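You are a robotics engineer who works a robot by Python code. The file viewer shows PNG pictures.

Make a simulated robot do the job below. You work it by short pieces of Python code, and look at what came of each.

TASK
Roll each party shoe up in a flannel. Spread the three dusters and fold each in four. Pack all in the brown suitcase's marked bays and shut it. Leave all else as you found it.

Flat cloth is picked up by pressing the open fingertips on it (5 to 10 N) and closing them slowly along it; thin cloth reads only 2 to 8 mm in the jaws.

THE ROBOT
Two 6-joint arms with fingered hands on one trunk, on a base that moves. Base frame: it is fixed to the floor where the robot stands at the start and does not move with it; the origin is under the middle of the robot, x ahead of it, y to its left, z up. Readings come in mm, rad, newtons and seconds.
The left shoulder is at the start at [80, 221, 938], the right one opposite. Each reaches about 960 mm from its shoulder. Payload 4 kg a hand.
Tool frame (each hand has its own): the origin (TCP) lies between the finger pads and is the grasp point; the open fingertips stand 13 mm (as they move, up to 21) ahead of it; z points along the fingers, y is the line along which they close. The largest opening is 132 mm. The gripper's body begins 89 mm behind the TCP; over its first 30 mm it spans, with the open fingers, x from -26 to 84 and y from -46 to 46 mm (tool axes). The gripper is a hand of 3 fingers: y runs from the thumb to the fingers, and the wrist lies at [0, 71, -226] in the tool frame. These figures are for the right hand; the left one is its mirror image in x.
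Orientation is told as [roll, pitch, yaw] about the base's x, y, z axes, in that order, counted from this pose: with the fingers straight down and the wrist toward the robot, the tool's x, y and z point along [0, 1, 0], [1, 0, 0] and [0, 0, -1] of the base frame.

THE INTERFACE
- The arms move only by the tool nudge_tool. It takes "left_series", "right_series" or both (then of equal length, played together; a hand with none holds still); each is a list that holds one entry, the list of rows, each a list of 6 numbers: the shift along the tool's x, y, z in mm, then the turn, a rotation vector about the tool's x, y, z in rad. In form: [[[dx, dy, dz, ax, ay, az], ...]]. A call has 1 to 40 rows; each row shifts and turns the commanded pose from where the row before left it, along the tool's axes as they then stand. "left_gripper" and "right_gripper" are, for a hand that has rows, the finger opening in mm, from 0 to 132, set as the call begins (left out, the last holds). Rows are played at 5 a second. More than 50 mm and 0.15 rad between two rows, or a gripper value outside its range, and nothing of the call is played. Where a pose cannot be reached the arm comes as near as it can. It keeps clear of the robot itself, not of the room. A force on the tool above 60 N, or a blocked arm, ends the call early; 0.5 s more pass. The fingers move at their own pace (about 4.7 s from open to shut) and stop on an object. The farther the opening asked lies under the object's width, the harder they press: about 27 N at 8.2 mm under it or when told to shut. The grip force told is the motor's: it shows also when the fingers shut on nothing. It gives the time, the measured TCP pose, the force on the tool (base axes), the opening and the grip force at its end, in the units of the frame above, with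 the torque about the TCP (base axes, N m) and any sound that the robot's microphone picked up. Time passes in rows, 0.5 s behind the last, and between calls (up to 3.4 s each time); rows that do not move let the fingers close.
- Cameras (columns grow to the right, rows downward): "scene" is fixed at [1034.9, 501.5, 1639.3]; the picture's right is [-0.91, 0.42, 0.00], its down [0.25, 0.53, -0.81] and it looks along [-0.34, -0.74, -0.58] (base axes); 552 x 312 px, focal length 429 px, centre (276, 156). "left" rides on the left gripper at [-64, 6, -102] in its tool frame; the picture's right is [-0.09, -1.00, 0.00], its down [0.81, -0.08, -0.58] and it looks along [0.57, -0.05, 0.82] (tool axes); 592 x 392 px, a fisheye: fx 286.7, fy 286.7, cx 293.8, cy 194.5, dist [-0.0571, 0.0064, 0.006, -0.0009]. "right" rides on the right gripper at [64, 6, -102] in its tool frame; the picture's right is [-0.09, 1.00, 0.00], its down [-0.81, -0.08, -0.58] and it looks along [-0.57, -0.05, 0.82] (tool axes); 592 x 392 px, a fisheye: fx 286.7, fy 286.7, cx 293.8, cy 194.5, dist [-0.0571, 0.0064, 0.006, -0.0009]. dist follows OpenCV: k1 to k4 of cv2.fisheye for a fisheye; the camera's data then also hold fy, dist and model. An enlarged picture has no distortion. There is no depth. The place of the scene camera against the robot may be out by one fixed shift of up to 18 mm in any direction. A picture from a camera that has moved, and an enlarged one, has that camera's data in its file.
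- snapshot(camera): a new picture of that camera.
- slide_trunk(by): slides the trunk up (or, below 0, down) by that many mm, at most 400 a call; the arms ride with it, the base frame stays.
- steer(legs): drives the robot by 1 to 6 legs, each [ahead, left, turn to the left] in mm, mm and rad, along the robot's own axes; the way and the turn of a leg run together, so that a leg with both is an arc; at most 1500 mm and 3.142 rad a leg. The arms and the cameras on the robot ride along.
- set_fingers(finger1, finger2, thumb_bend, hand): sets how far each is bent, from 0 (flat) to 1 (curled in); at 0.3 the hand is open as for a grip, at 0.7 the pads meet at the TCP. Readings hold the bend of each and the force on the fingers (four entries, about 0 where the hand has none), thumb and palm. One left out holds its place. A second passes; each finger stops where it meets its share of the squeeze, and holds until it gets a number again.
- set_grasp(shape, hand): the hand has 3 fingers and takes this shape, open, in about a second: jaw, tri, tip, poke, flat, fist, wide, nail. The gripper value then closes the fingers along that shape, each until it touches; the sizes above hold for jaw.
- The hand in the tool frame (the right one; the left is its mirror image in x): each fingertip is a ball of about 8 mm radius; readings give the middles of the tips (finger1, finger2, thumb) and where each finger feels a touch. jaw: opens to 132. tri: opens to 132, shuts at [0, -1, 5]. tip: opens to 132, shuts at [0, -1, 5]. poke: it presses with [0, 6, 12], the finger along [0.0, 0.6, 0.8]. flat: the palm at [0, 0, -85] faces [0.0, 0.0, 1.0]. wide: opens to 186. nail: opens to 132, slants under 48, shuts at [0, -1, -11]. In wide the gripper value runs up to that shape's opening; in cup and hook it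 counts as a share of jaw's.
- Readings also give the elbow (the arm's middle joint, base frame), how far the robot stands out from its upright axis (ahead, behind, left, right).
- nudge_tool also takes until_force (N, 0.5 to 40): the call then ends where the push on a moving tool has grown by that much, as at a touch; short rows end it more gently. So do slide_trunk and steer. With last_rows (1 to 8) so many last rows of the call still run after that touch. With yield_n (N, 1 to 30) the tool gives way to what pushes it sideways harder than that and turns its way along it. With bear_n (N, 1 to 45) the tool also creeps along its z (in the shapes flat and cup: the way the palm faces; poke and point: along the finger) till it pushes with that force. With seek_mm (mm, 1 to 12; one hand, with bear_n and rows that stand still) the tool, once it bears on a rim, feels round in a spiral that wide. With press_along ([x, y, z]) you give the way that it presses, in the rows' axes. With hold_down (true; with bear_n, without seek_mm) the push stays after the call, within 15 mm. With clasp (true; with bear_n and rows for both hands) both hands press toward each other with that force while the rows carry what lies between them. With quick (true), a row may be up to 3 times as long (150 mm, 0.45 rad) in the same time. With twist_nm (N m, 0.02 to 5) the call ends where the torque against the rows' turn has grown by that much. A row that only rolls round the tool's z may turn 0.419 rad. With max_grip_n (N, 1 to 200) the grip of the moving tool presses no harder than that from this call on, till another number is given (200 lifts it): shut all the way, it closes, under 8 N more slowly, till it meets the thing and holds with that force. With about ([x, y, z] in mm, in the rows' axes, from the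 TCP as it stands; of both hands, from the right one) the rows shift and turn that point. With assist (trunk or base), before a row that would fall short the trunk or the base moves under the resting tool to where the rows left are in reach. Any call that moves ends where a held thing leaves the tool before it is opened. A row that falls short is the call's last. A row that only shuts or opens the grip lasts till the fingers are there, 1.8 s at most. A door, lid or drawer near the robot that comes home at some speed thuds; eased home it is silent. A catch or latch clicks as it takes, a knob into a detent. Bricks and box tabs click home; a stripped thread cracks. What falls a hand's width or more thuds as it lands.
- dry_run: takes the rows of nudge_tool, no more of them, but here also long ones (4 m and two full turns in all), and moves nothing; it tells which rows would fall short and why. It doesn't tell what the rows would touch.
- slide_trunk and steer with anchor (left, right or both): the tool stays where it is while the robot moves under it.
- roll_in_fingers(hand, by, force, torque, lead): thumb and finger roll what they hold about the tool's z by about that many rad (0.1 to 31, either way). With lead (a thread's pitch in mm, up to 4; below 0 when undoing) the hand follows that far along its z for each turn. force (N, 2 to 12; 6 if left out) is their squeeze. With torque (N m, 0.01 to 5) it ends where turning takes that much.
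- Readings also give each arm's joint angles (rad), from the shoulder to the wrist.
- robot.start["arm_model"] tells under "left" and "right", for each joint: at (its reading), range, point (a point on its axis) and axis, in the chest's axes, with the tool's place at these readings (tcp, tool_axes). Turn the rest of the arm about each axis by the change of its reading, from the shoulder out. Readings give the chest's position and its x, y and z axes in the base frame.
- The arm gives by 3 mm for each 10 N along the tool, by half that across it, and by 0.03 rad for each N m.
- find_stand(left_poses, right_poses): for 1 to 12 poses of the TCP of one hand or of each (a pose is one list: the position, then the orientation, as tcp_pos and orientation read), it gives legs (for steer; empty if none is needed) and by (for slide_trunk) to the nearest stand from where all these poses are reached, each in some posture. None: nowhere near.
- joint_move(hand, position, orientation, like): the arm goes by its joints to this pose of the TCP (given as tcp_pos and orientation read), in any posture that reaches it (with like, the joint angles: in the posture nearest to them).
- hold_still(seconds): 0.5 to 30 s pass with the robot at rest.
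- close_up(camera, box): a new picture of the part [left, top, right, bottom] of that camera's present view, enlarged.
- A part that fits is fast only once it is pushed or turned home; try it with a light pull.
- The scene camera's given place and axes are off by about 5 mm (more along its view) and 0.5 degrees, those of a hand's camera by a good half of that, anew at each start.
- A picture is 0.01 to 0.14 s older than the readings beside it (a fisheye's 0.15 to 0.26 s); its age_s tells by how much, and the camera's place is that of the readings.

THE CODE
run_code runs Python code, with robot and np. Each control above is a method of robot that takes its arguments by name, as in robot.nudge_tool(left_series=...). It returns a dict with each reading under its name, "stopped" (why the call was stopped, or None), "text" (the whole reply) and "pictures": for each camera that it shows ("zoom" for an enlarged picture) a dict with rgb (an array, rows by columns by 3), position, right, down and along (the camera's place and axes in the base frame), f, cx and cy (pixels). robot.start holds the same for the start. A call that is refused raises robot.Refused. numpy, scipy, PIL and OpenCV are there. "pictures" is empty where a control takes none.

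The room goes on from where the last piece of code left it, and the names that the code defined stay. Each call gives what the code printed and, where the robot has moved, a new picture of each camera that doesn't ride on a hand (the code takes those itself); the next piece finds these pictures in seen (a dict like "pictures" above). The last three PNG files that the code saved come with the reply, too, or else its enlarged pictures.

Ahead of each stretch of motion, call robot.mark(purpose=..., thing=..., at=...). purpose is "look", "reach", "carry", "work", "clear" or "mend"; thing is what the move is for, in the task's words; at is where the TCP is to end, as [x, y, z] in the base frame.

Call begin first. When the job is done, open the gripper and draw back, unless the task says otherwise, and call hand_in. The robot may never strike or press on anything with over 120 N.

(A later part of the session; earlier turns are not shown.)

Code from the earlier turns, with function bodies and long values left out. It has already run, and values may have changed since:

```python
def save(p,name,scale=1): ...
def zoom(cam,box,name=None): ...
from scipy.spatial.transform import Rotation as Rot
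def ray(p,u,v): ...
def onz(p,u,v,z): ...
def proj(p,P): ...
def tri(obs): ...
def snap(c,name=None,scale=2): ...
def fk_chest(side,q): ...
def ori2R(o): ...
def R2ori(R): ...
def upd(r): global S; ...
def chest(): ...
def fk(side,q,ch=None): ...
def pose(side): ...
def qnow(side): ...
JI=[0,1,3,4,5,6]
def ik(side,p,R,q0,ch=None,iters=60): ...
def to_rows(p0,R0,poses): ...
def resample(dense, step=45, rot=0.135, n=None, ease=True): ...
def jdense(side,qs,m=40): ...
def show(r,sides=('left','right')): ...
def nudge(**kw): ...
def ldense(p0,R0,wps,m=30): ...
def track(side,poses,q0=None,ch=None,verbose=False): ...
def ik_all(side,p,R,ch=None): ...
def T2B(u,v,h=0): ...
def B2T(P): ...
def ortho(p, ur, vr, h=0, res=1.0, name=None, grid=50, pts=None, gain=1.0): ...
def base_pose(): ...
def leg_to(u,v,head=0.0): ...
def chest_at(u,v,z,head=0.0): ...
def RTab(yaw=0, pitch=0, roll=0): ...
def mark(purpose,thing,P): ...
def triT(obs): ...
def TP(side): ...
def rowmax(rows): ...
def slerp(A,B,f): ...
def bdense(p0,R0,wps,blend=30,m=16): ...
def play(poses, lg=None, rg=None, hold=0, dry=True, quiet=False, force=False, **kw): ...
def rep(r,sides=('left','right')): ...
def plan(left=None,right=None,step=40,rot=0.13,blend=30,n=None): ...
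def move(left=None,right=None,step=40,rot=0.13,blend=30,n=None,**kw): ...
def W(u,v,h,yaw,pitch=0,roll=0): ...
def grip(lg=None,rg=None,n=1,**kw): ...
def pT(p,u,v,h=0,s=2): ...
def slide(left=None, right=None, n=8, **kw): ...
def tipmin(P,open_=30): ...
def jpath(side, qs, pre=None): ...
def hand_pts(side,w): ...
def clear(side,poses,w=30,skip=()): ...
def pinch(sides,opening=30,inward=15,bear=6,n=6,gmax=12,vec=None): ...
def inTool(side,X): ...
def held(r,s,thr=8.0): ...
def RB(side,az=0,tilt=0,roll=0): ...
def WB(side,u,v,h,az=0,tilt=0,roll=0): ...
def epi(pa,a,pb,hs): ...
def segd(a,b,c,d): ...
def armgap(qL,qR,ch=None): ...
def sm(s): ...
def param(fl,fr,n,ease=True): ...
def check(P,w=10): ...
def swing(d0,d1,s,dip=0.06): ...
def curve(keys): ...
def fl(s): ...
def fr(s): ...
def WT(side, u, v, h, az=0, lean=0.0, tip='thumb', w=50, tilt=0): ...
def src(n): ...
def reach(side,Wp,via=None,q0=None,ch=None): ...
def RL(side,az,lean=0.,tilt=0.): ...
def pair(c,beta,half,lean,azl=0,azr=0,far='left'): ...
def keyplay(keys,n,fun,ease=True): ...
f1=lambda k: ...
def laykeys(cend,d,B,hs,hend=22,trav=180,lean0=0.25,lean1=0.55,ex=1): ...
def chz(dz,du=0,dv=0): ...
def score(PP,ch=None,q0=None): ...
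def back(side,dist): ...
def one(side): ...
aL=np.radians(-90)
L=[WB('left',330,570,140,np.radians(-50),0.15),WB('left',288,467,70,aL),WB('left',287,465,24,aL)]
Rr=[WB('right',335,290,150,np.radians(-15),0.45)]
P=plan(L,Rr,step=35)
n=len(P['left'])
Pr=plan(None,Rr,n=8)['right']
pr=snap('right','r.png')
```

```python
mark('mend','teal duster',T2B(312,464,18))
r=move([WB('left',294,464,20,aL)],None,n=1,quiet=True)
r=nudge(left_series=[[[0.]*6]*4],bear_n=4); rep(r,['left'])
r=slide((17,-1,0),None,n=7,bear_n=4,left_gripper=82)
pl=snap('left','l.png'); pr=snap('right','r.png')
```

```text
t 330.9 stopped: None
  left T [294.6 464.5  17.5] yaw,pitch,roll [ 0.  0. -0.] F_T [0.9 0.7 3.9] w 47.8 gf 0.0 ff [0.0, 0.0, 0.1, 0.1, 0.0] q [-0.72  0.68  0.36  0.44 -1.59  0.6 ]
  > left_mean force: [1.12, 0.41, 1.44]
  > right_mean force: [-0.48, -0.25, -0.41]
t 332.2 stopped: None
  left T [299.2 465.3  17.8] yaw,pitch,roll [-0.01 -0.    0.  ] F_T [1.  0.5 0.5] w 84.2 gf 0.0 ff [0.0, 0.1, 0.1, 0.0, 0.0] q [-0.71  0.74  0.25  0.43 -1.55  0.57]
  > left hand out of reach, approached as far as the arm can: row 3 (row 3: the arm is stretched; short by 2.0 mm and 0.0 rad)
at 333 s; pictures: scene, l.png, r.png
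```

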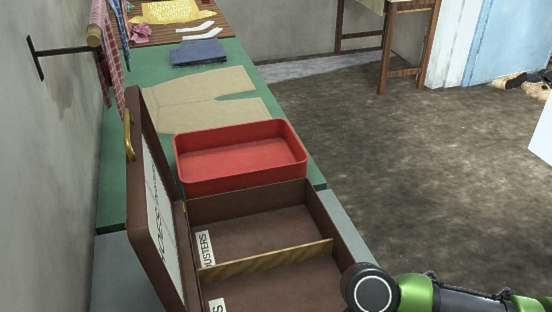

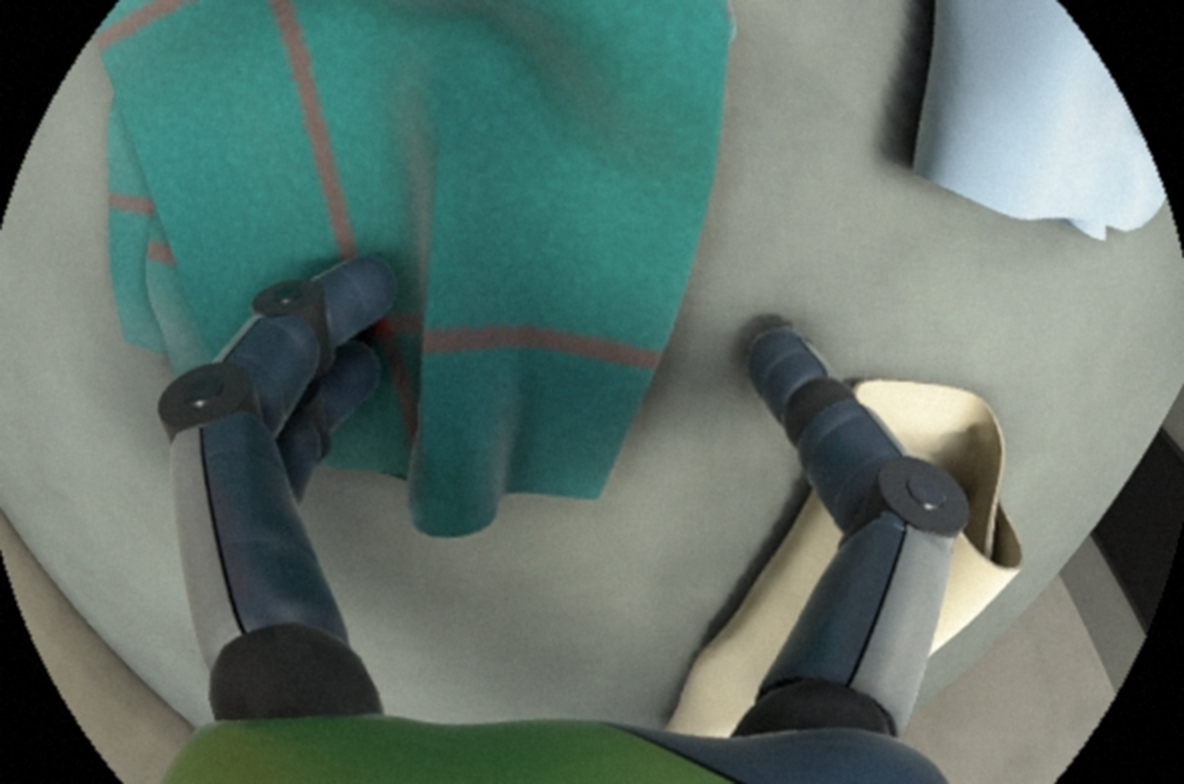

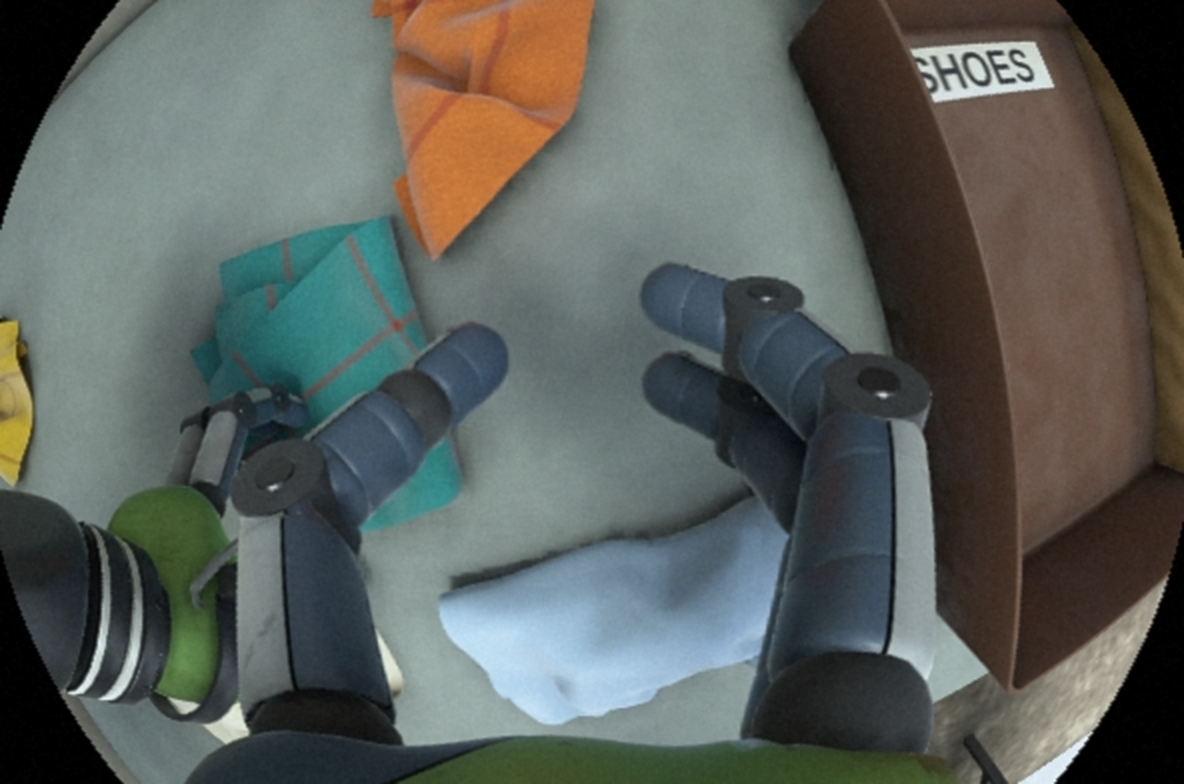

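```python
ortho(pl,(220,480),(320,580),res=0.35,h=6,name='o1.png')
ortho(pr,(220,480),(320,580),res=0.35,h=4,name='o2.png')
print(r['text'])
```

```text
clock: 332.2
left_tcp_pos: [873.9, 415.6, 797.8]
left_orientation: [0.002, -0.003, -0.155]
left_force: [1.1, 0.3, 0.5]
left_moment: [-0.02, 0.14, 0.01]
left_width: 84.2
left_grasp_force: 0.0
left_shape: tri
left_bend: [0.45, 0.42, 0.45]
left_finger forces: [0.0, 0.1, 0.1, 0.0, 0.0, 0.0]
left_fingertips: [[-11.8, 50.1, 5.5], [11.8, 53.8, 4.4], [1.1, -50.7, 3.8]]
left_joint angles: [-0.714, 0.735, 0.0, 0.25, 0.428, -1.55, 0.572]
left_elbow: [770.0, 606.0, 1246.0]
left hand out of reach, approached as far as the arm can: row 3 (row 3: the arm is stretched; short by 2.0 mm and 0.0 rad)
right_tcp_pos: [882.5, 236.7, 930.4]
right_orientation: [0.449, -0.003, -1.983]
right_force: [-0.7, -0.1, -0.1]
right_moment: [0.01, -0.13, 0.01]
right_width: 29.4
right_grasp_force: 0.1
right_shape: jaw
right_bend: [0.61, 0.61, 0.61]
right_finger forces: [0.1, 0.0, 0.1, 0.1, 0.0, 0.0]
right_fingertips: [[11.8, 23.0, 5.6], [-12.1, 23.0, 4.7], [0.2, -23.4, 4.7]]
right_joint angles: [0.463, -0.236, 0.0, 1.944, 0.771, -1.47, 1.218]
right_elbow: [481.0, 411.0, 1125.0]
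left joints allow a turn about the tool's z of: [0.0, -2.269]
trunk travel left (down, up): [-751.0, 89.0]
robot x, y, heading: [477.6, 608.6, -0.151]
stands out: [560.0, 290.0, 320.0, 420.0]
chest position: [478.8, 610.0, 1498.6]
chest axes: [[0.9889, -0.1483, -0.0018], [0.1483, 0.9889, 0.0011], [0.0016, -0.0014, 1.0]]
at 333 s; pictures: o1.png, o2.png
```

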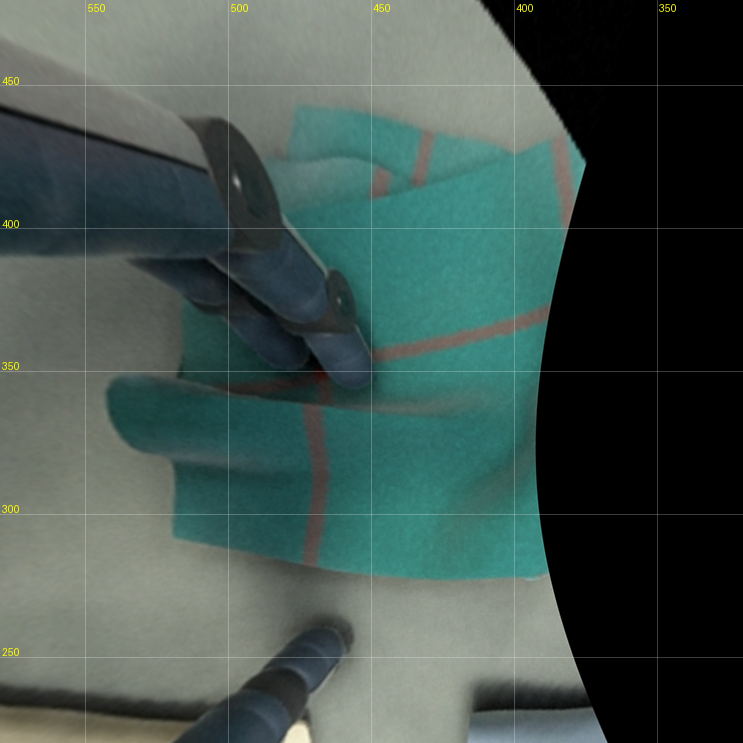

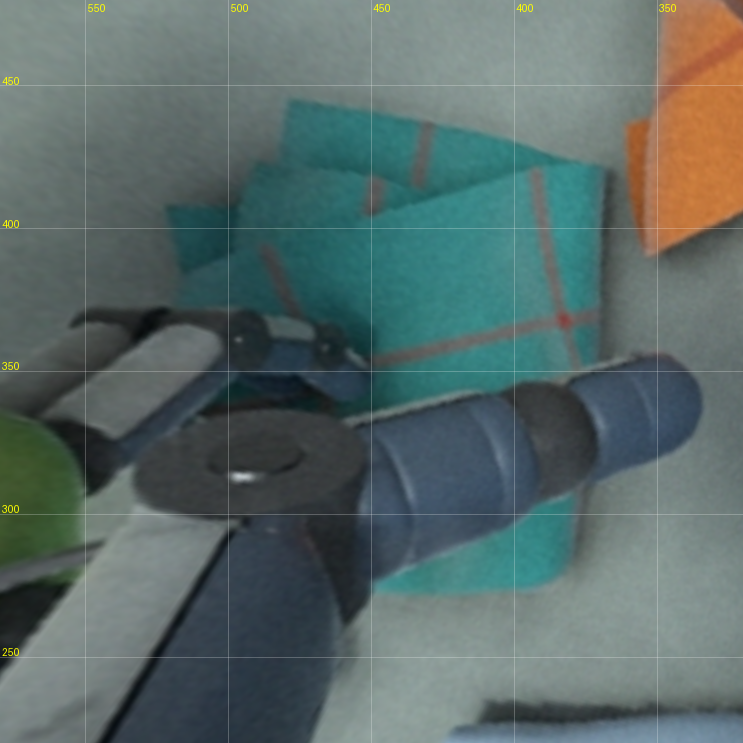

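```python
z=zoom('right',[85,100,185,200],'z1.png')
z=zoom('left',[40,40,200,200],'z2.png')
```

```text
at 333 s; pictures: z1.png, z2.png
```

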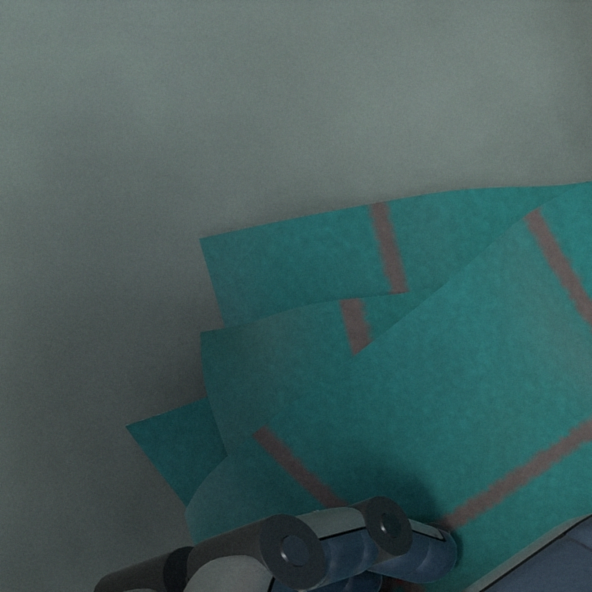

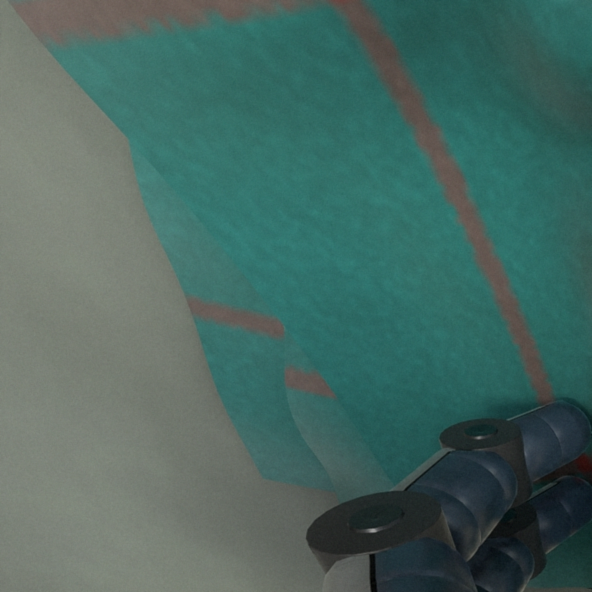

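```python
aL=np.radians(-88)
L=[WB('left',298,470,58,aL,0.1),WB('left',328,508,62,aL,0.35),WB('left',329,505,27,aL,0.35)]
P=plan(L,None,step=22,blend=20); check(P,46)
mark('mend','teal duster',P['left'][-1][0])
r=play(P,lg=46)
pl=snap('left','l.png'); pr=snap('right','r.png')
```

```text
left ik 0.1 end q [-0.49  0.43  0.77  0.59 -1.71  0.33] {} rowmax [21.72   0.114]
every row is in reach
t 334.6 stopped: None
  left T [328.9 505.   26.4] yaw,pitch,roll [ 0.04 -0.01 -0.35] F_T [ 1.2  1.5 -1. ] w 46.1 gf 0.1 ff [0.0, 0.1, 0.0, 0.0, 0.0] q [-0.49  0.43  0.79  0.59 -1.72  0.34]
at 335 s; pictures: scene, l.png, r.png
```

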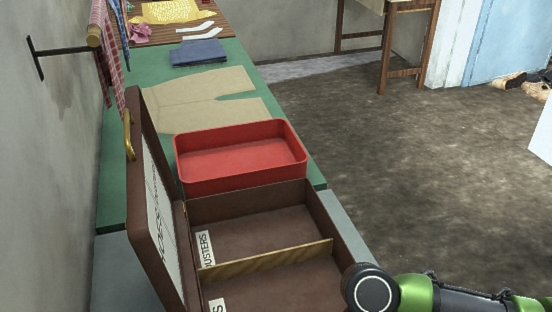

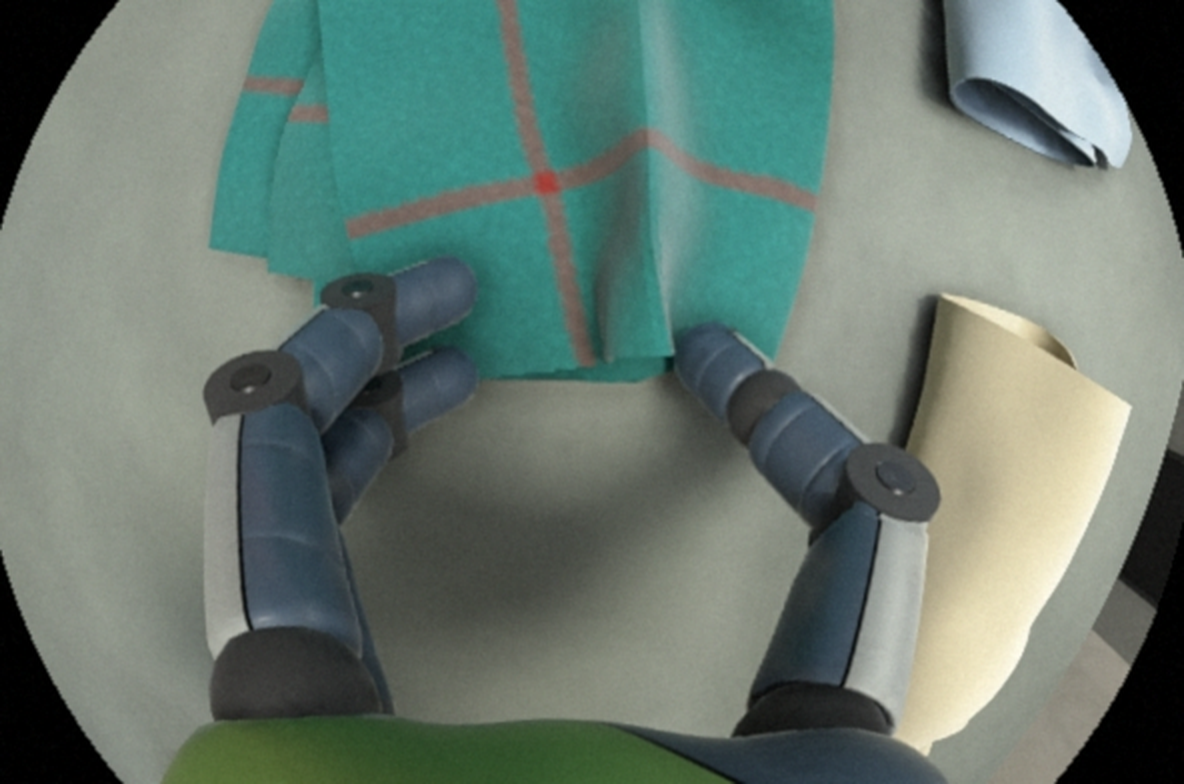

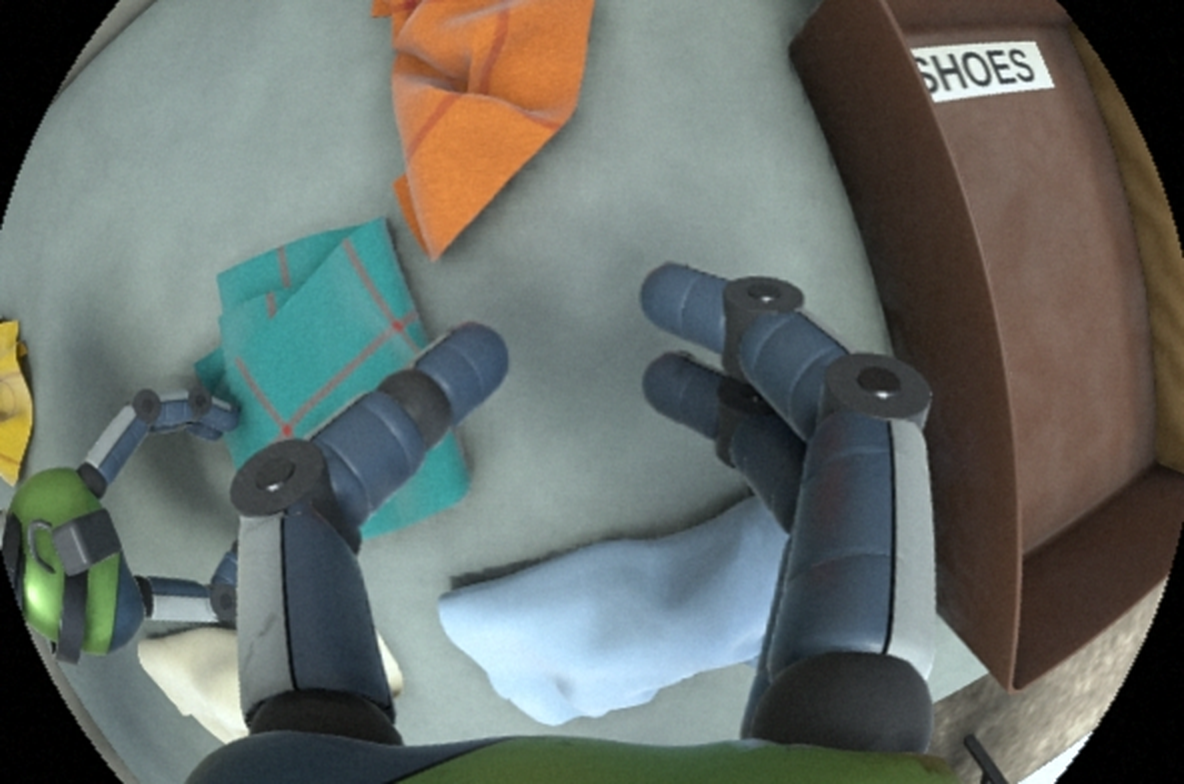

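```python
mark('mend','teal duster',T2B(321,495,25))
r=move([WB('left',321,495,25,aL,0.35)],None,n=2,lg=38,quiet=True)
r=grip(lg=0,n=4,max_grip_n=12); print(held(r,'left'),r['left_fingertips'])
pl=snap('left','l.png')
```

```text
t 337.0 stopped: None
  left T [321.1 495.1  25.5] yaw,pitch,roll [ 0.04 -0.01 -0.35] F_T [2.  1.6 0.7] w 11.1 gf 11.8 ff [0.0, 0.1, 0.1, 0.0, 0.1] q [-0.52  0.42  0.8   0.6  -1.7   0.36]
  > left_mean force: [2.06, 1.18, 0.2]
  > right_mean force: [-0.53, -0.02, -0.04]
True [[-11.7, 8.4, 3.5], [11.9, 9.8, 4.1], [0.3, -8.6, 1.3]]
at 337 s; pictures: scene, l.png
```

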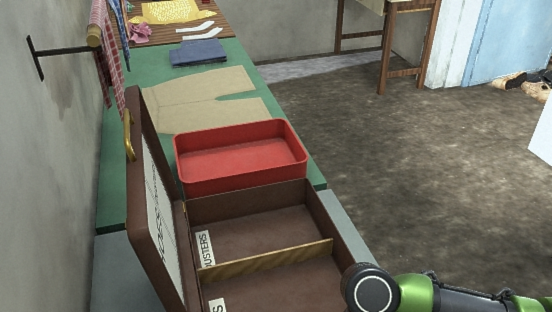

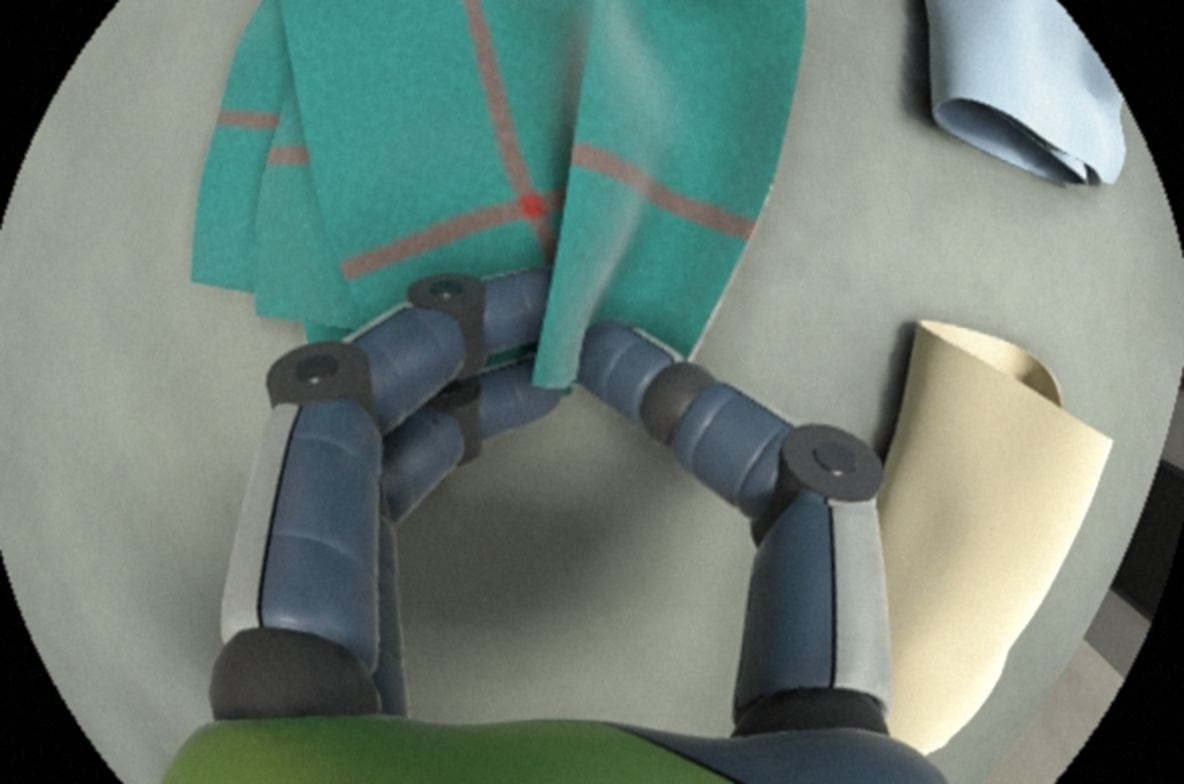

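```python
L=[WB('left',335,520,140,np.radians(-75),0.35),WB('left',400,590,290,np.radians(-45),0.55),WB('left',450,630,400,np.radians(-25),0.8)]
Rr=[WB('right',300,330,170,0.1,0.75),WB('right',290,470,215,0.6,1.25)]
P=plan(L,Rr,step=30); check(P,40)
```

```text
left ik 0.1 end q [-0.15  0.17  2.13  0.89 -1.67  1.38] {} rowmax [28.167  0.095]
right ik 0.0 end q [ 0.42 -0.43  1.89  1.31 -1.71  0.06] {} rowmax [16.363  0.078]
armgap 206.0
right hand would fall short: row 9, 10, 11, 12, 13, 14 (row 9: the arm would meet the robot's body; short by 3.0 mm and 0.017 rad; the last pose is in reach with the trunk moved by 50.0 mm; with assist the robot looks for a place from which the rows are in reach)
at 337 s; pictures: scene
```

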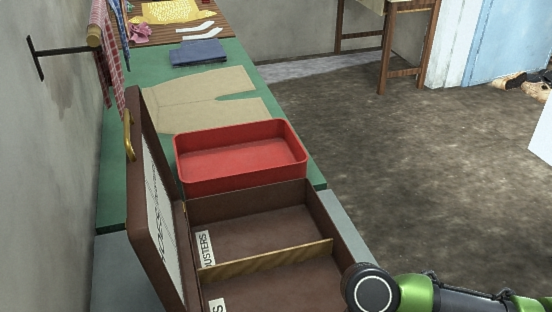

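```python
L=[WB('left',340,520,140,np.radians(-75),0.35),WB('left',430,590,290,np.radians(-45),0.55),WB('left',505,625,400,np.radians(-25),0.8)]
Rr=[WB('right',320,340,170,0.0,0.75),WB('right',335,540,200,0.3,1.2)]
P=plan(L,Rr,step=30)
# the right hand comes in behind the cloth
n=len(P['left']); Pr=plan(None,Rr,n=n-2)['right']; Pl=P['left']
P={'left':Pl+[Pl[-1]]*2,'right':[pose('right')]*4+Pr}
check(P,40)
mark('mend','teal duster',P['left'][-1][0])
r=play(P,rg=44); print(held(r,'left'))
r=upd(robot.hold_still(seconds=0.5))
pl=snap('left','l.png'); pr=snap('right','r.png')
```

```text
left ik 0.1 end q [-0.14  0.3   1.95  0.89 -1.64  1.33] {} rowmax [29.591  0.092]
right ik 0.0 end q [-0.16 -0.46  1.89  1.32 -0.87  0.3 ] {} rowmax [24.656  0.08 ]
armgap 227.0
right hand would fall short: row 11, 12, 13, 14, 15, 16, 17, 18 (row 11: the arm would meet the robot's body; short by 24.0 mm and 0.07 rad; the last pose is in reach with the trunk moved by 50.0 mm; with assist the robot looks for a place from which the rows are in reach)
right hand would fall short: row 11, 12, 13, 14, 15, 16, 17, 18 (row 11: the arm would meet the robot's body; short by 24.0 mm and 0.07 rad; the last pose is in reach with the trunk moved by 50.0 mm; with assist the robot looks for a place from which the rows are in reach)
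left fingertips at the last pose, as now bent (base frame): [[1116.0, 544.0, 1185.0], [1103.0, 554.0, 1167.0], [1098.0, 535.0, 1178.0]]
right fingertips at the last pose, as now bent (base frame): [[932.0, 463.0, 989.0], [924.0, 462.0, 967.0], [920.0, 509.0, 978.0]]
Traceback (most recent call last):
  File "code130", line 10, in <module>
    r=play(P,rg=44); print(held(r,'left'))
  File "code23", line 31, in play
    if not force: raise RuntimeError('not in reach')
                  ^^^^^^^^^^^^^^^^^^^^^^^^^^^^^^^^^^
RuntimeError: not in reach
at 337 s; pictures: scene
```

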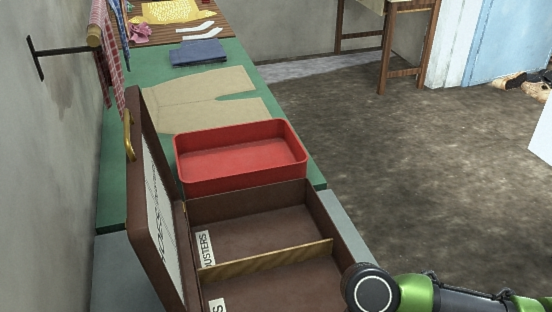

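```python
def ok(P):
    t=robot.dry_run(**{s+'_series':[to_rows(*pose(s),P[s])] for s in P})['text']
    return 'every row is in reach' in t, t.split('\n')[0][:150]
for u,v,h,az_,t_ in ((380,560,230,0.2,1.3),(410,560,230,0.2,1.3),(380,560,260,0.1,1.3),(400,500,230,0.5,1.3),(370,470,230,0.7,1.3),(350,580,260,0.0,1.2)):
    Pq=plan(None,[WB('right',380,400,190,0.0,0.8),WB('right',u,v,h,az_,t_)],step=40)
    Q,e=track('right',Pq['right']); print(u,v,h,az_,t_,Q[-1][JI].round(2),fk('right',Q[-1])[2][3].round(),B2T(fk('right',Q[-1])[2][3]).round(),ok(Pq))
```

```text
380 560 230 0.2 1.3 [-0.3  -0.38  1.87  1.33 -0.62  0.33] [ 420.  366. 1136.] [-142.  348.  356.] (False, 'right hand would fall short: row 7, 8, 9 (row 7: the arm would meet the other arm; short by 34.0 mm and 0.105 rad; the last pose is in reach with the ')
410 560 230 0.2 1.3 [-0.26 -0.3   1.81  1.31 -0.66  0.34] [ 447.  372. 1129.] [-116.  359.  349.] (False, 'right hand would fall short: row 7, 8, 9 (row 7: the arm would meet the other arm; short by 38.0 mm and 0.122 rad; the last pose is in reach with the ')
380 560 260 0.1 1.3 [-0.4  -0.4   1.97  1.1  -0.47  0.61] [ 416.  354. 1138.] [-145.  336.  358.] (False, 'right hand would fall short: row 7, 8, 9 (row 7: the arm would meet the other arm; short by 29.0 mm and 0.087 rad; the last pose is in reach with the ')
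400 500 230 0.5 1.3 [ 0.16 -0.23  1.75  1.37 -1.37  0.17] [ 475.  396. 1125.] [-92. 386. 345.] (False, 'right hand would fall short: row 10 (row 10: the arm would meet the other arm; short by 10.0 mm and 0.07 rad; the last pose is in reach with the trunk')
370 470 230 0.7 1.3 [ 0.34 -0.18  1.71  1.35 -1.74  0.1 ] [ 496.  395. 1123.] [-71. 389. 343.] (True, 'every row is in reach')
350 580 260 0.0 1.2 [-0.62 -0.42  2.05  0.32 -0.35  1.49] [ 417.  327. 1141.] [-140.  309.  361.] (False, 'right hand would fall short: row 7, 8, 9, 10 (row 7: the arm would meet the other arm; short by 18.0 mm and 0.035 rad; the last pose is in reach with ')
at 337 s; pictures: scene
```

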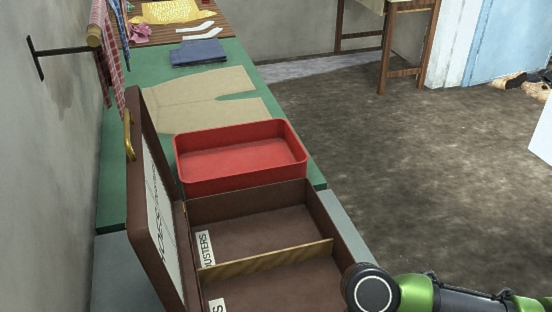

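```python
L=[WB('left',345,520,140,np.radians(-75),0.35),WB('left',450,580,290,np.radians(-45),0.55),WB('left',540,605,405,np.radians(-25),0.8)]
Rr=[WB('right',370,350,180,0.1,0.8),WB('right',395,495,225,0.58,1.3)]
Pl=plan(L,None,step=30)['left']; n=len(Pl); Pr=plan(None,Rr,n=n-2)['right']
P={'left':Pl+[Pl[-1]]*2,'right':[pose('right')]*4+Pr}
check(P,40)
mark('mend','teal duster',P['left'][-1][0])
r=play(P,rg=44); print(held(r,'left'))
pl=snap('left','l.png'); pr=snap('right','r.png')
```

```text
left ik 0.1 end q [-0.18  0.39  1.82  0.87 -1.6   1.32] {} rowmax [28.716  0.083]
right ik 0.0 end q [ 0.21 -0.2   1.71  1.37 -1.49  0.13] {} rowmax [18.982  0.085]
armgap 227.0
every row is in reach
t 341.3 stopped: None
  left T [541.3 605.4 403.9] yaw,pitch,roll [ 0.98 -0.7  -0.41] F_T [ 2.1 -0.2 -2.4] w 3.6 gf 12.0 ff [0.0, 0.0, 0.0, 0.0, 0.0] q [-0.18  0.39  1.83  0.87 -1.61  1.32]
  right T [394.4 495.7 225.2] yaw,pitch,roll [-0.39 -0.94  1.1 ] F_T [ 1.  -0.7 -0.6] w 43.2 gf 0.1 ff [0.0, 0.0, 0.0, 0.0, 0.1] q [ 0.21 -0.21  1.72  1.37 -1.49  0.13]
True
at 342 s; pictures: scene, l.png, r.png
```

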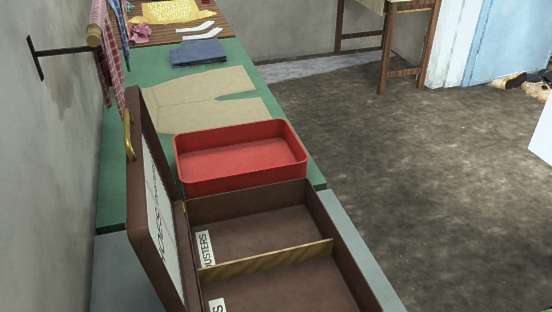

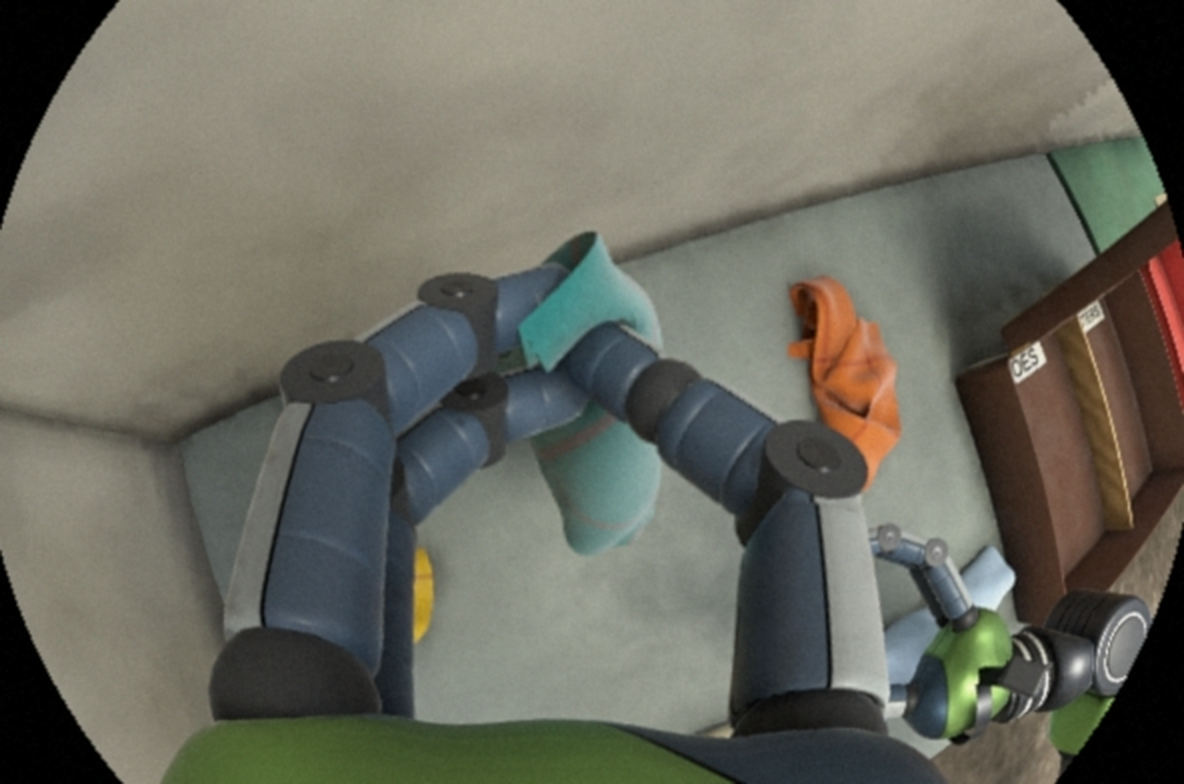

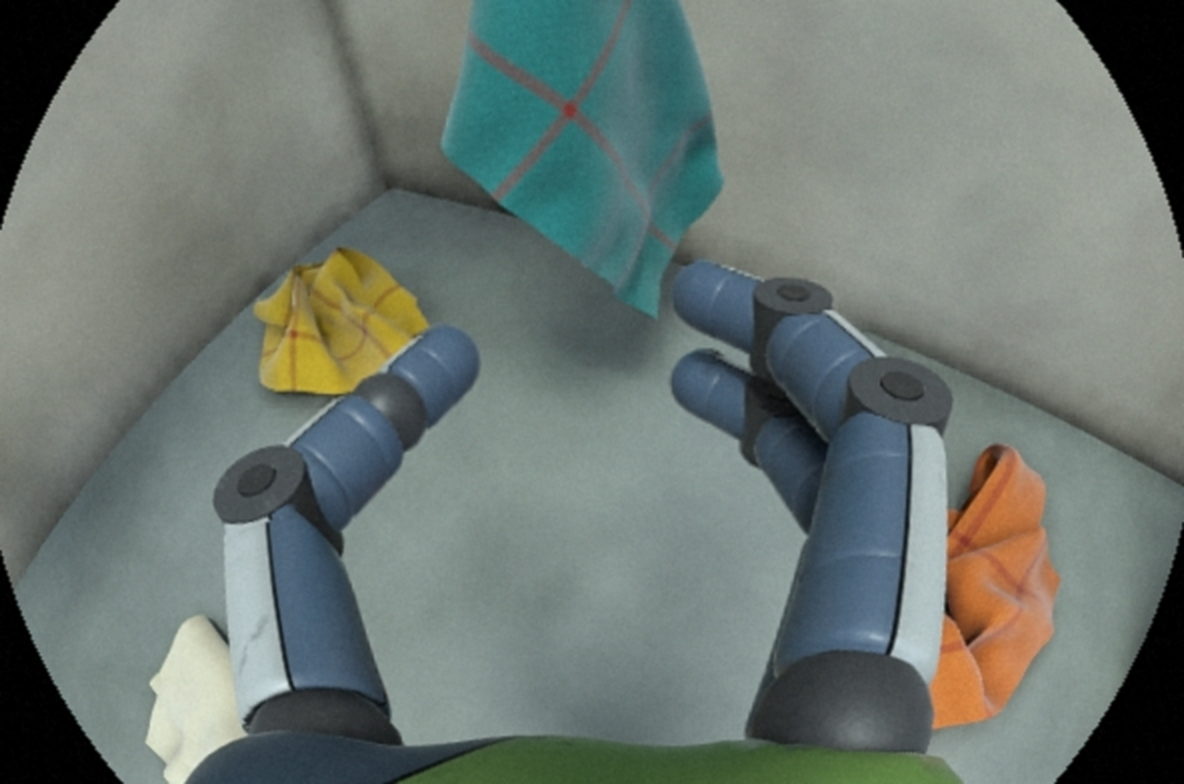

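```python
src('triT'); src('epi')
pl=snap('left'); pr=snap('right')
z1=zoom('left',[250,170,360,290],'z1.png'); z2=zoom('right',[200,0,380,180],'z2.png')
for nm,xy in (('low',(656,317)),('l',(443,147)),('r',(722,185)),('x',(570,110))):
    print(nm,[pT(pr,*xy,h=h).round() for h in (60,100,140,180,220)])
```

```text
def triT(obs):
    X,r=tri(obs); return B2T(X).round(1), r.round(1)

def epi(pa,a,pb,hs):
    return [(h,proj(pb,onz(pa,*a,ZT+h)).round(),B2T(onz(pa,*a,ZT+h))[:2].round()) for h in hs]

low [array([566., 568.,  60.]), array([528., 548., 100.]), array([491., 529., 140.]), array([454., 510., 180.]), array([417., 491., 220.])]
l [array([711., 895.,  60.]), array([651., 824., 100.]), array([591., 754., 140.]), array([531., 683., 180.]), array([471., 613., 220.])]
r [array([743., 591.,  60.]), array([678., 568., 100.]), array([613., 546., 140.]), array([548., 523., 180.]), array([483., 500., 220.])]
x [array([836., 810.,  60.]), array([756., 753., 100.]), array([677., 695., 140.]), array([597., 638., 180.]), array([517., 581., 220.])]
at 345 s; pictures: z1.png, z2.png
```

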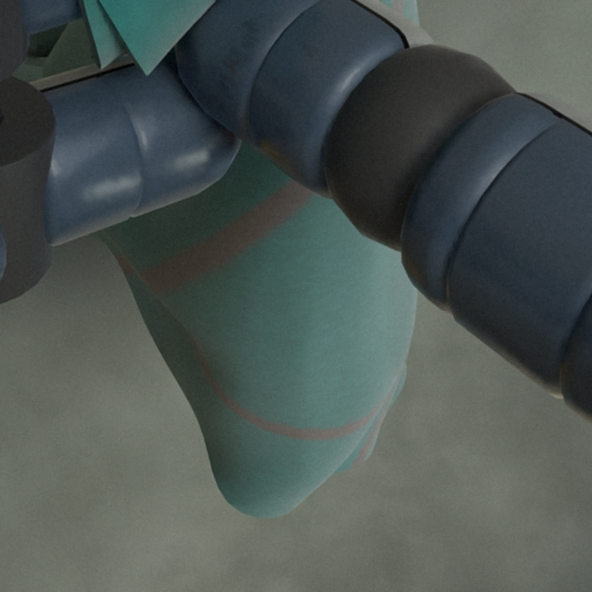

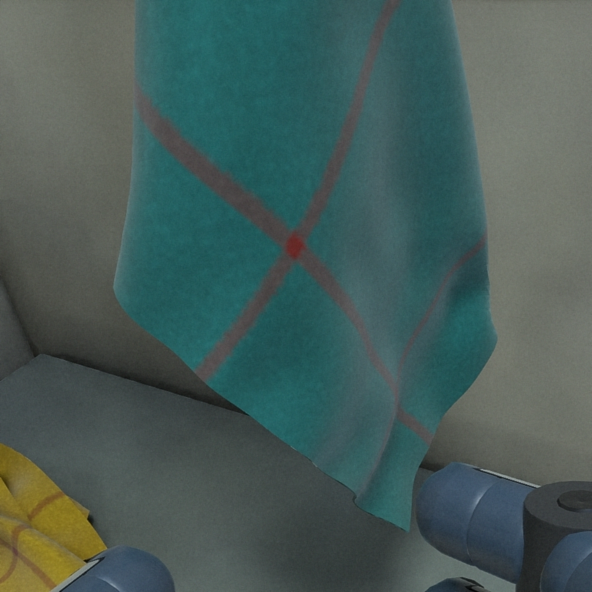

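```python
print(triT([(z1,368,458),(z2,410,532)]), triT([(z1,240,514),(z2,115,292)]))
for azl,tl,u in ((-75,0.8,530),(-70,1.0,530),(-65,1.0,500),(-60,1.1,500),(-75,1.1,480),(55,0.8,530),(45,0.8,530)):
    Pq=plan([WB('left',u,600,450,np.radians(azl),tl)],None); print(azl,tl,u,score(Pq))
for azr in (60,70,80):
    Pq=plan(None,[WB('right',470,470,170,np.radians(azr),1.3),WB('right',500,560,150,np.radians(azr),1.5)]); print(azr,score(Pq))
```

```text
(array([484.5, 550.4, 137.3]), array([27.2, 27.2])) (array([479.5, 617.1, 217.1]), array([2.2, 2.2]))
-75 0.8 530 {'left': (97.0, 'q5', 2.01, 'q6', 1.28, 'elb', 1.33)}
-70 1.0 530 {'left': (38.3, 'q5', 2.01, 'q6', 1.27, 'elb', 1.42)}
-65 1.0 500 {'left': (16.4, 'q5', 2.01, 'q6', 1.28, 'elb', 1.63)}
-60 1.1 500 {'left': (0.0, 'q5', 1.93, 'q6', 1.27, 'elb', 1.7)}
-75 1.1 480 {'left': (55.0, 'q5', 2.01, 'q6', 1.28, 'elb', 1.56)}
55 0.8 530 {'left': (0.0, 'q5', 1.56, 'q6', 2.69, 'elb', 1.67)}
45 0.8 530 {'left': (0.0, 'q5', 1.56, 'q6', 2.53, 'elb', 1.78)}
60 {'right': (25.3, 'q5', 1.89, 'q6', 0.77, 'elb', 0.09)}
70 {'right': (53.5, 'q5', 1.99, 'q6', 0.77, 'elb', 0.1)}
80 {'right': (72.9, 'q5', 2.01, 'q6', 0.8, 'elb', 0.1)}
at 345 s; pictures: none, as the robot has not moved
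```

```python
L=[WB('left',470,600,490,np.radians(55),0.8)]
Rr=[WB('right',395,505,195,0.68,1.35)]
P=plan(L,Rr,step=30,rot=0.11); check(P,40)
mark('mend','teal duster',P['left'][-1][0])
r=play(P,hold=3); print(held(r,'left'))
pl=snap('left','l.png'); pr=snap('right','r.png')
```

```text
left ik 0.0 end q [-0.71  0.54  1.88 -0.66 -1.59  2.63] {} rowmax [8.608 0.108]
right ik 0.1 end q [ 0.22 -0.13  1.53  1.4  -1.57 -0.04] {} rowmax [2.43  0.009]
armgap 257.0
every row is in reach
t 348.9 stopped: None
  left T [469.4 598.5 490.5] yaw,pitch,roll [ 2.69 -0.42  0.7 ] F_T [ 0.9 -1.3 -1.7] w 3.4 gf 11.5 ff [0.1, 0.1, 0.0, 0.0, 0.0] q [-0.72  0.54  1.89 -0.66 -1.59  2.63]
  right T [395.3 503.9 195.1] yaw,pitch,roll [-0.27 -0.86  1.23] F_T [ 1.4  0.  -0.6] w 43.2 gf 0.0 ff [0.1, 0.0, 0.0, 0.1, 0.0] q [ 0.22 -0.14  1.53  1.4  -1.58 -0.04]
  > left_mean force: [0.97, -1.35, -1.56]
  > right_mean force: [1.39, -0.33, -0.44]
True
at 350 s; pictures: scene, l.png, r.png
```

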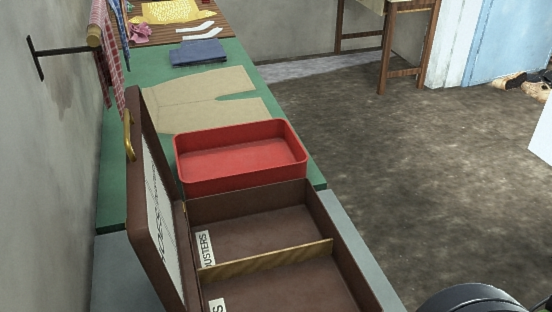

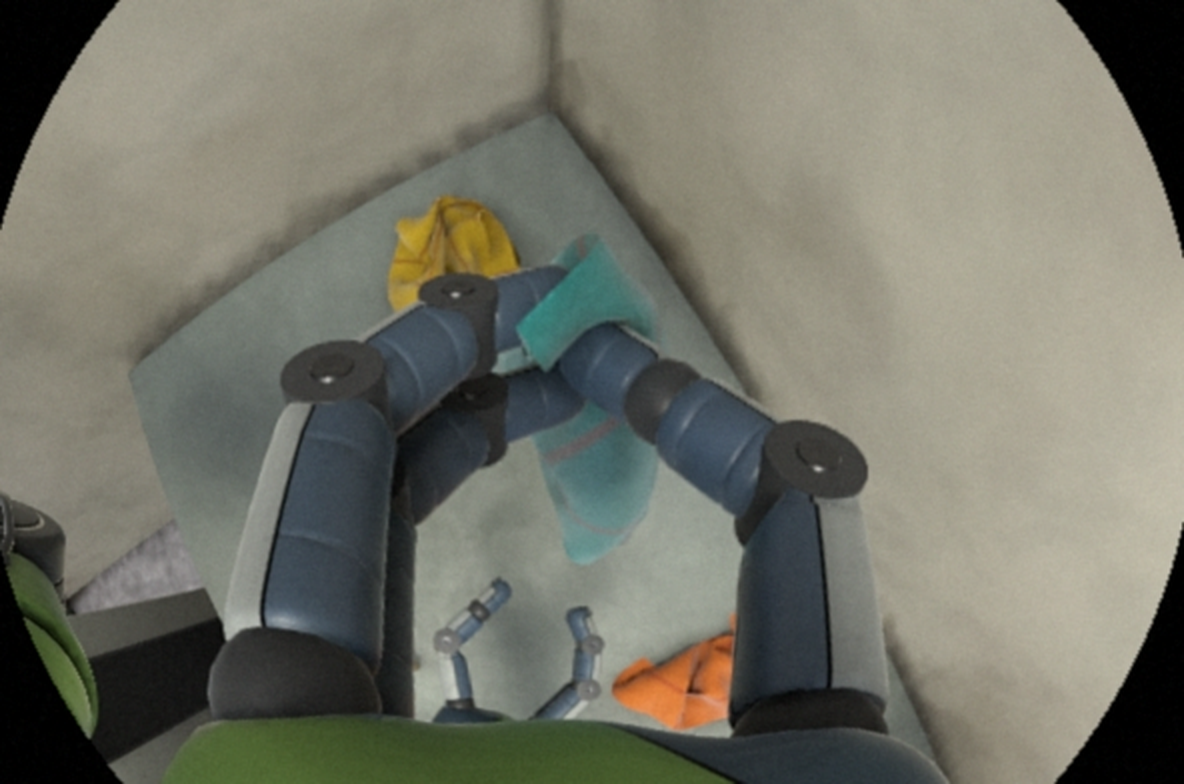

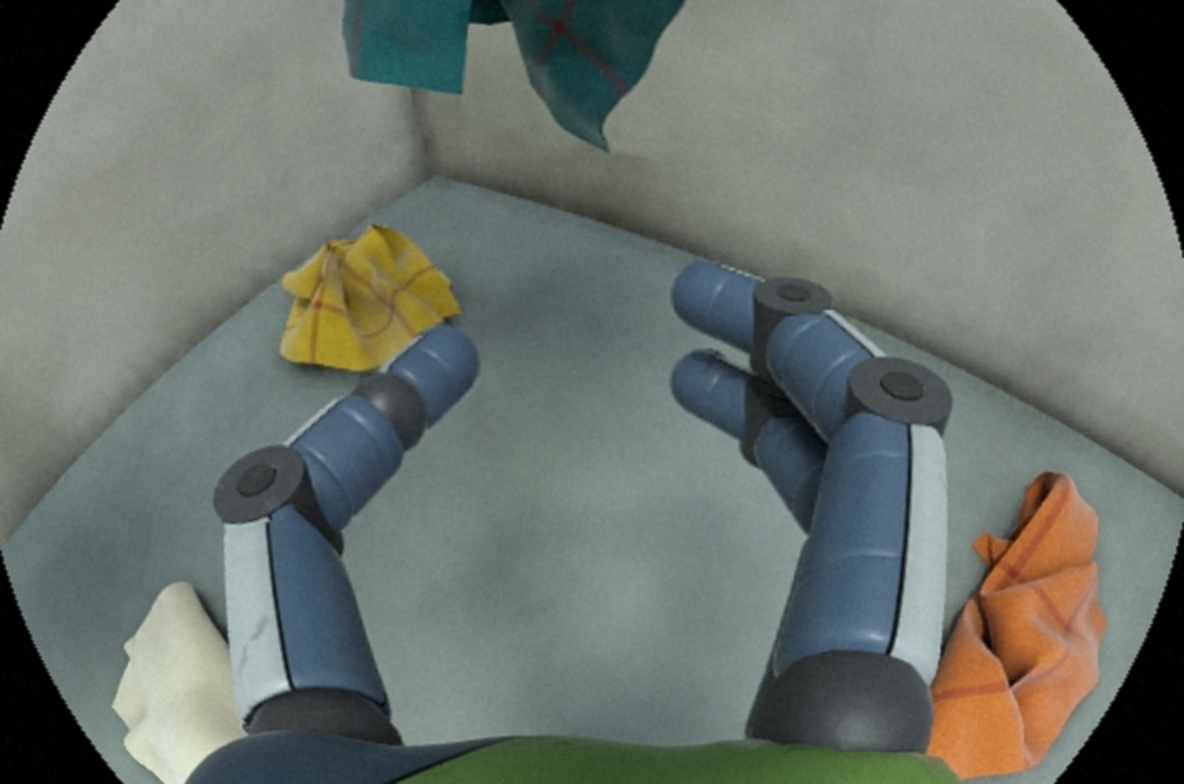

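```python
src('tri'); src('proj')
pr2=snap('right'); z3=zoom('right',[160,0,360,110],'z3.png')
def moved(p,P0,P1,ang):
    Rz=Rot.from_euler('z',ang).as_matrix(); q=dict(p)
    q['position']=Rz@(np.array(p['position'])-P0)+P1
    for k in ('right','down','along'): q[k]=Rz@np.array(p[k])
    return q
z2m=moved(z2,T2B(541.3,605.4,403.9),pose('left')[0],np.radians(80))
print(triT([(z2m,410,532),(pr2,304,76)]))
print(triT([(z2m,398,405),(pr2,280,14)]))
for h in (180,200,220,240): print(h,pT(pr2,462,94,h=h).round(),pT(pr2,352,77,h=h).round(), np.linalg.norm(pT(pr2,462,94,h=h)-TP('left')).round())
```

```text
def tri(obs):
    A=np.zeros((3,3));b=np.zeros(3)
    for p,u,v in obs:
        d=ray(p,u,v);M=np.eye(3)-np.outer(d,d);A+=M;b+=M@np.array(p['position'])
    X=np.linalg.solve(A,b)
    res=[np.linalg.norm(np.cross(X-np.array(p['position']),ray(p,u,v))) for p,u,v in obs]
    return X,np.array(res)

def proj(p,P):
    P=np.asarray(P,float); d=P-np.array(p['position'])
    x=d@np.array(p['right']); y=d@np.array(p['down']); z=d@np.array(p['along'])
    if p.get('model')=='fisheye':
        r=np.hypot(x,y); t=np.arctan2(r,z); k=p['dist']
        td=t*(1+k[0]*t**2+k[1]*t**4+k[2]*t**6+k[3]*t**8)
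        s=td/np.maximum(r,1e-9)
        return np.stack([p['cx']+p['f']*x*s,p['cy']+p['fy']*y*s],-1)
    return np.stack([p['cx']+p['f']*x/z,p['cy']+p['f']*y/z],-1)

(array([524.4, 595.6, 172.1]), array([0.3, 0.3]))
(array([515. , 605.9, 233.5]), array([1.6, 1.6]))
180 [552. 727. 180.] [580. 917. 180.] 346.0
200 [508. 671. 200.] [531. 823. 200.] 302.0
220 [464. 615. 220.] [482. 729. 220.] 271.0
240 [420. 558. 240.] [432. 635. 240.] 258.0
at 351 s; pictures: z3.png
```

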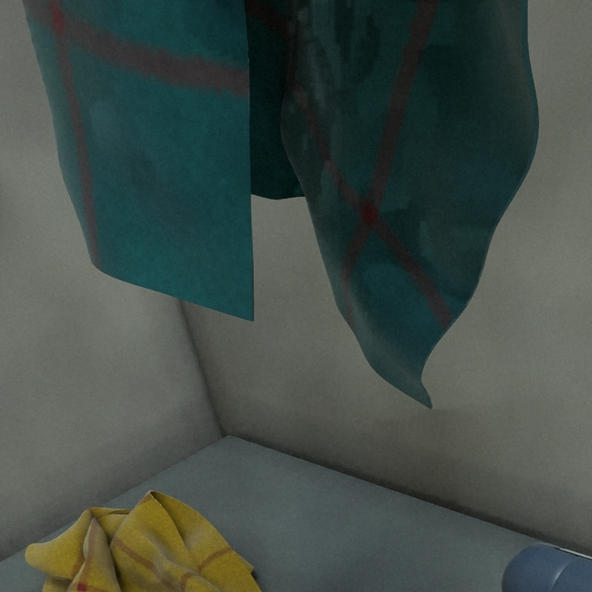

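```python
C=triT([(z2m,410,532),(z3,431,408)]); X=triT([(z2m,398,405),(z3,370,214)]); El=triT([(z2m,360,501),(z3,450,326)]); Er=triT([(z2m,431,440),(z3,347,279)])
print(C,X,El,Er)
C,X,El,Er=C[0],X[0],El[0],Er[0]
print([np.linalg.norm(a-b).round() for a,b in ((C,X),(C,El),(C,Er),(X,El),(X,Er))])
n_=np.cross(X-C,El-Er); n_/=np.linalg.norm(n_); print(n_, np.degrees(np.arctan2(*(Er-El)[[1,0]])))
```

```text
(array([524.4, 595.7, 172.6]), array([0.2, 0.2])) (array([514.8, 606.1, 233.9]), array([2.1, 2.1])) (array([509.2, 573.1, 208.2]), array([1.4, 1.4])) (array([524. , 625.9, 209.1]), array([5.9, 5.9]))
[np.float64(63.0), np.float64(45.0), np.float64(47.0), np.float64(42.0), np.float64(33.0)]
[ 0.944 -0.268  0.193] 74.34165470098027
at 351 s; pictures: none, as the robot has not moved
```

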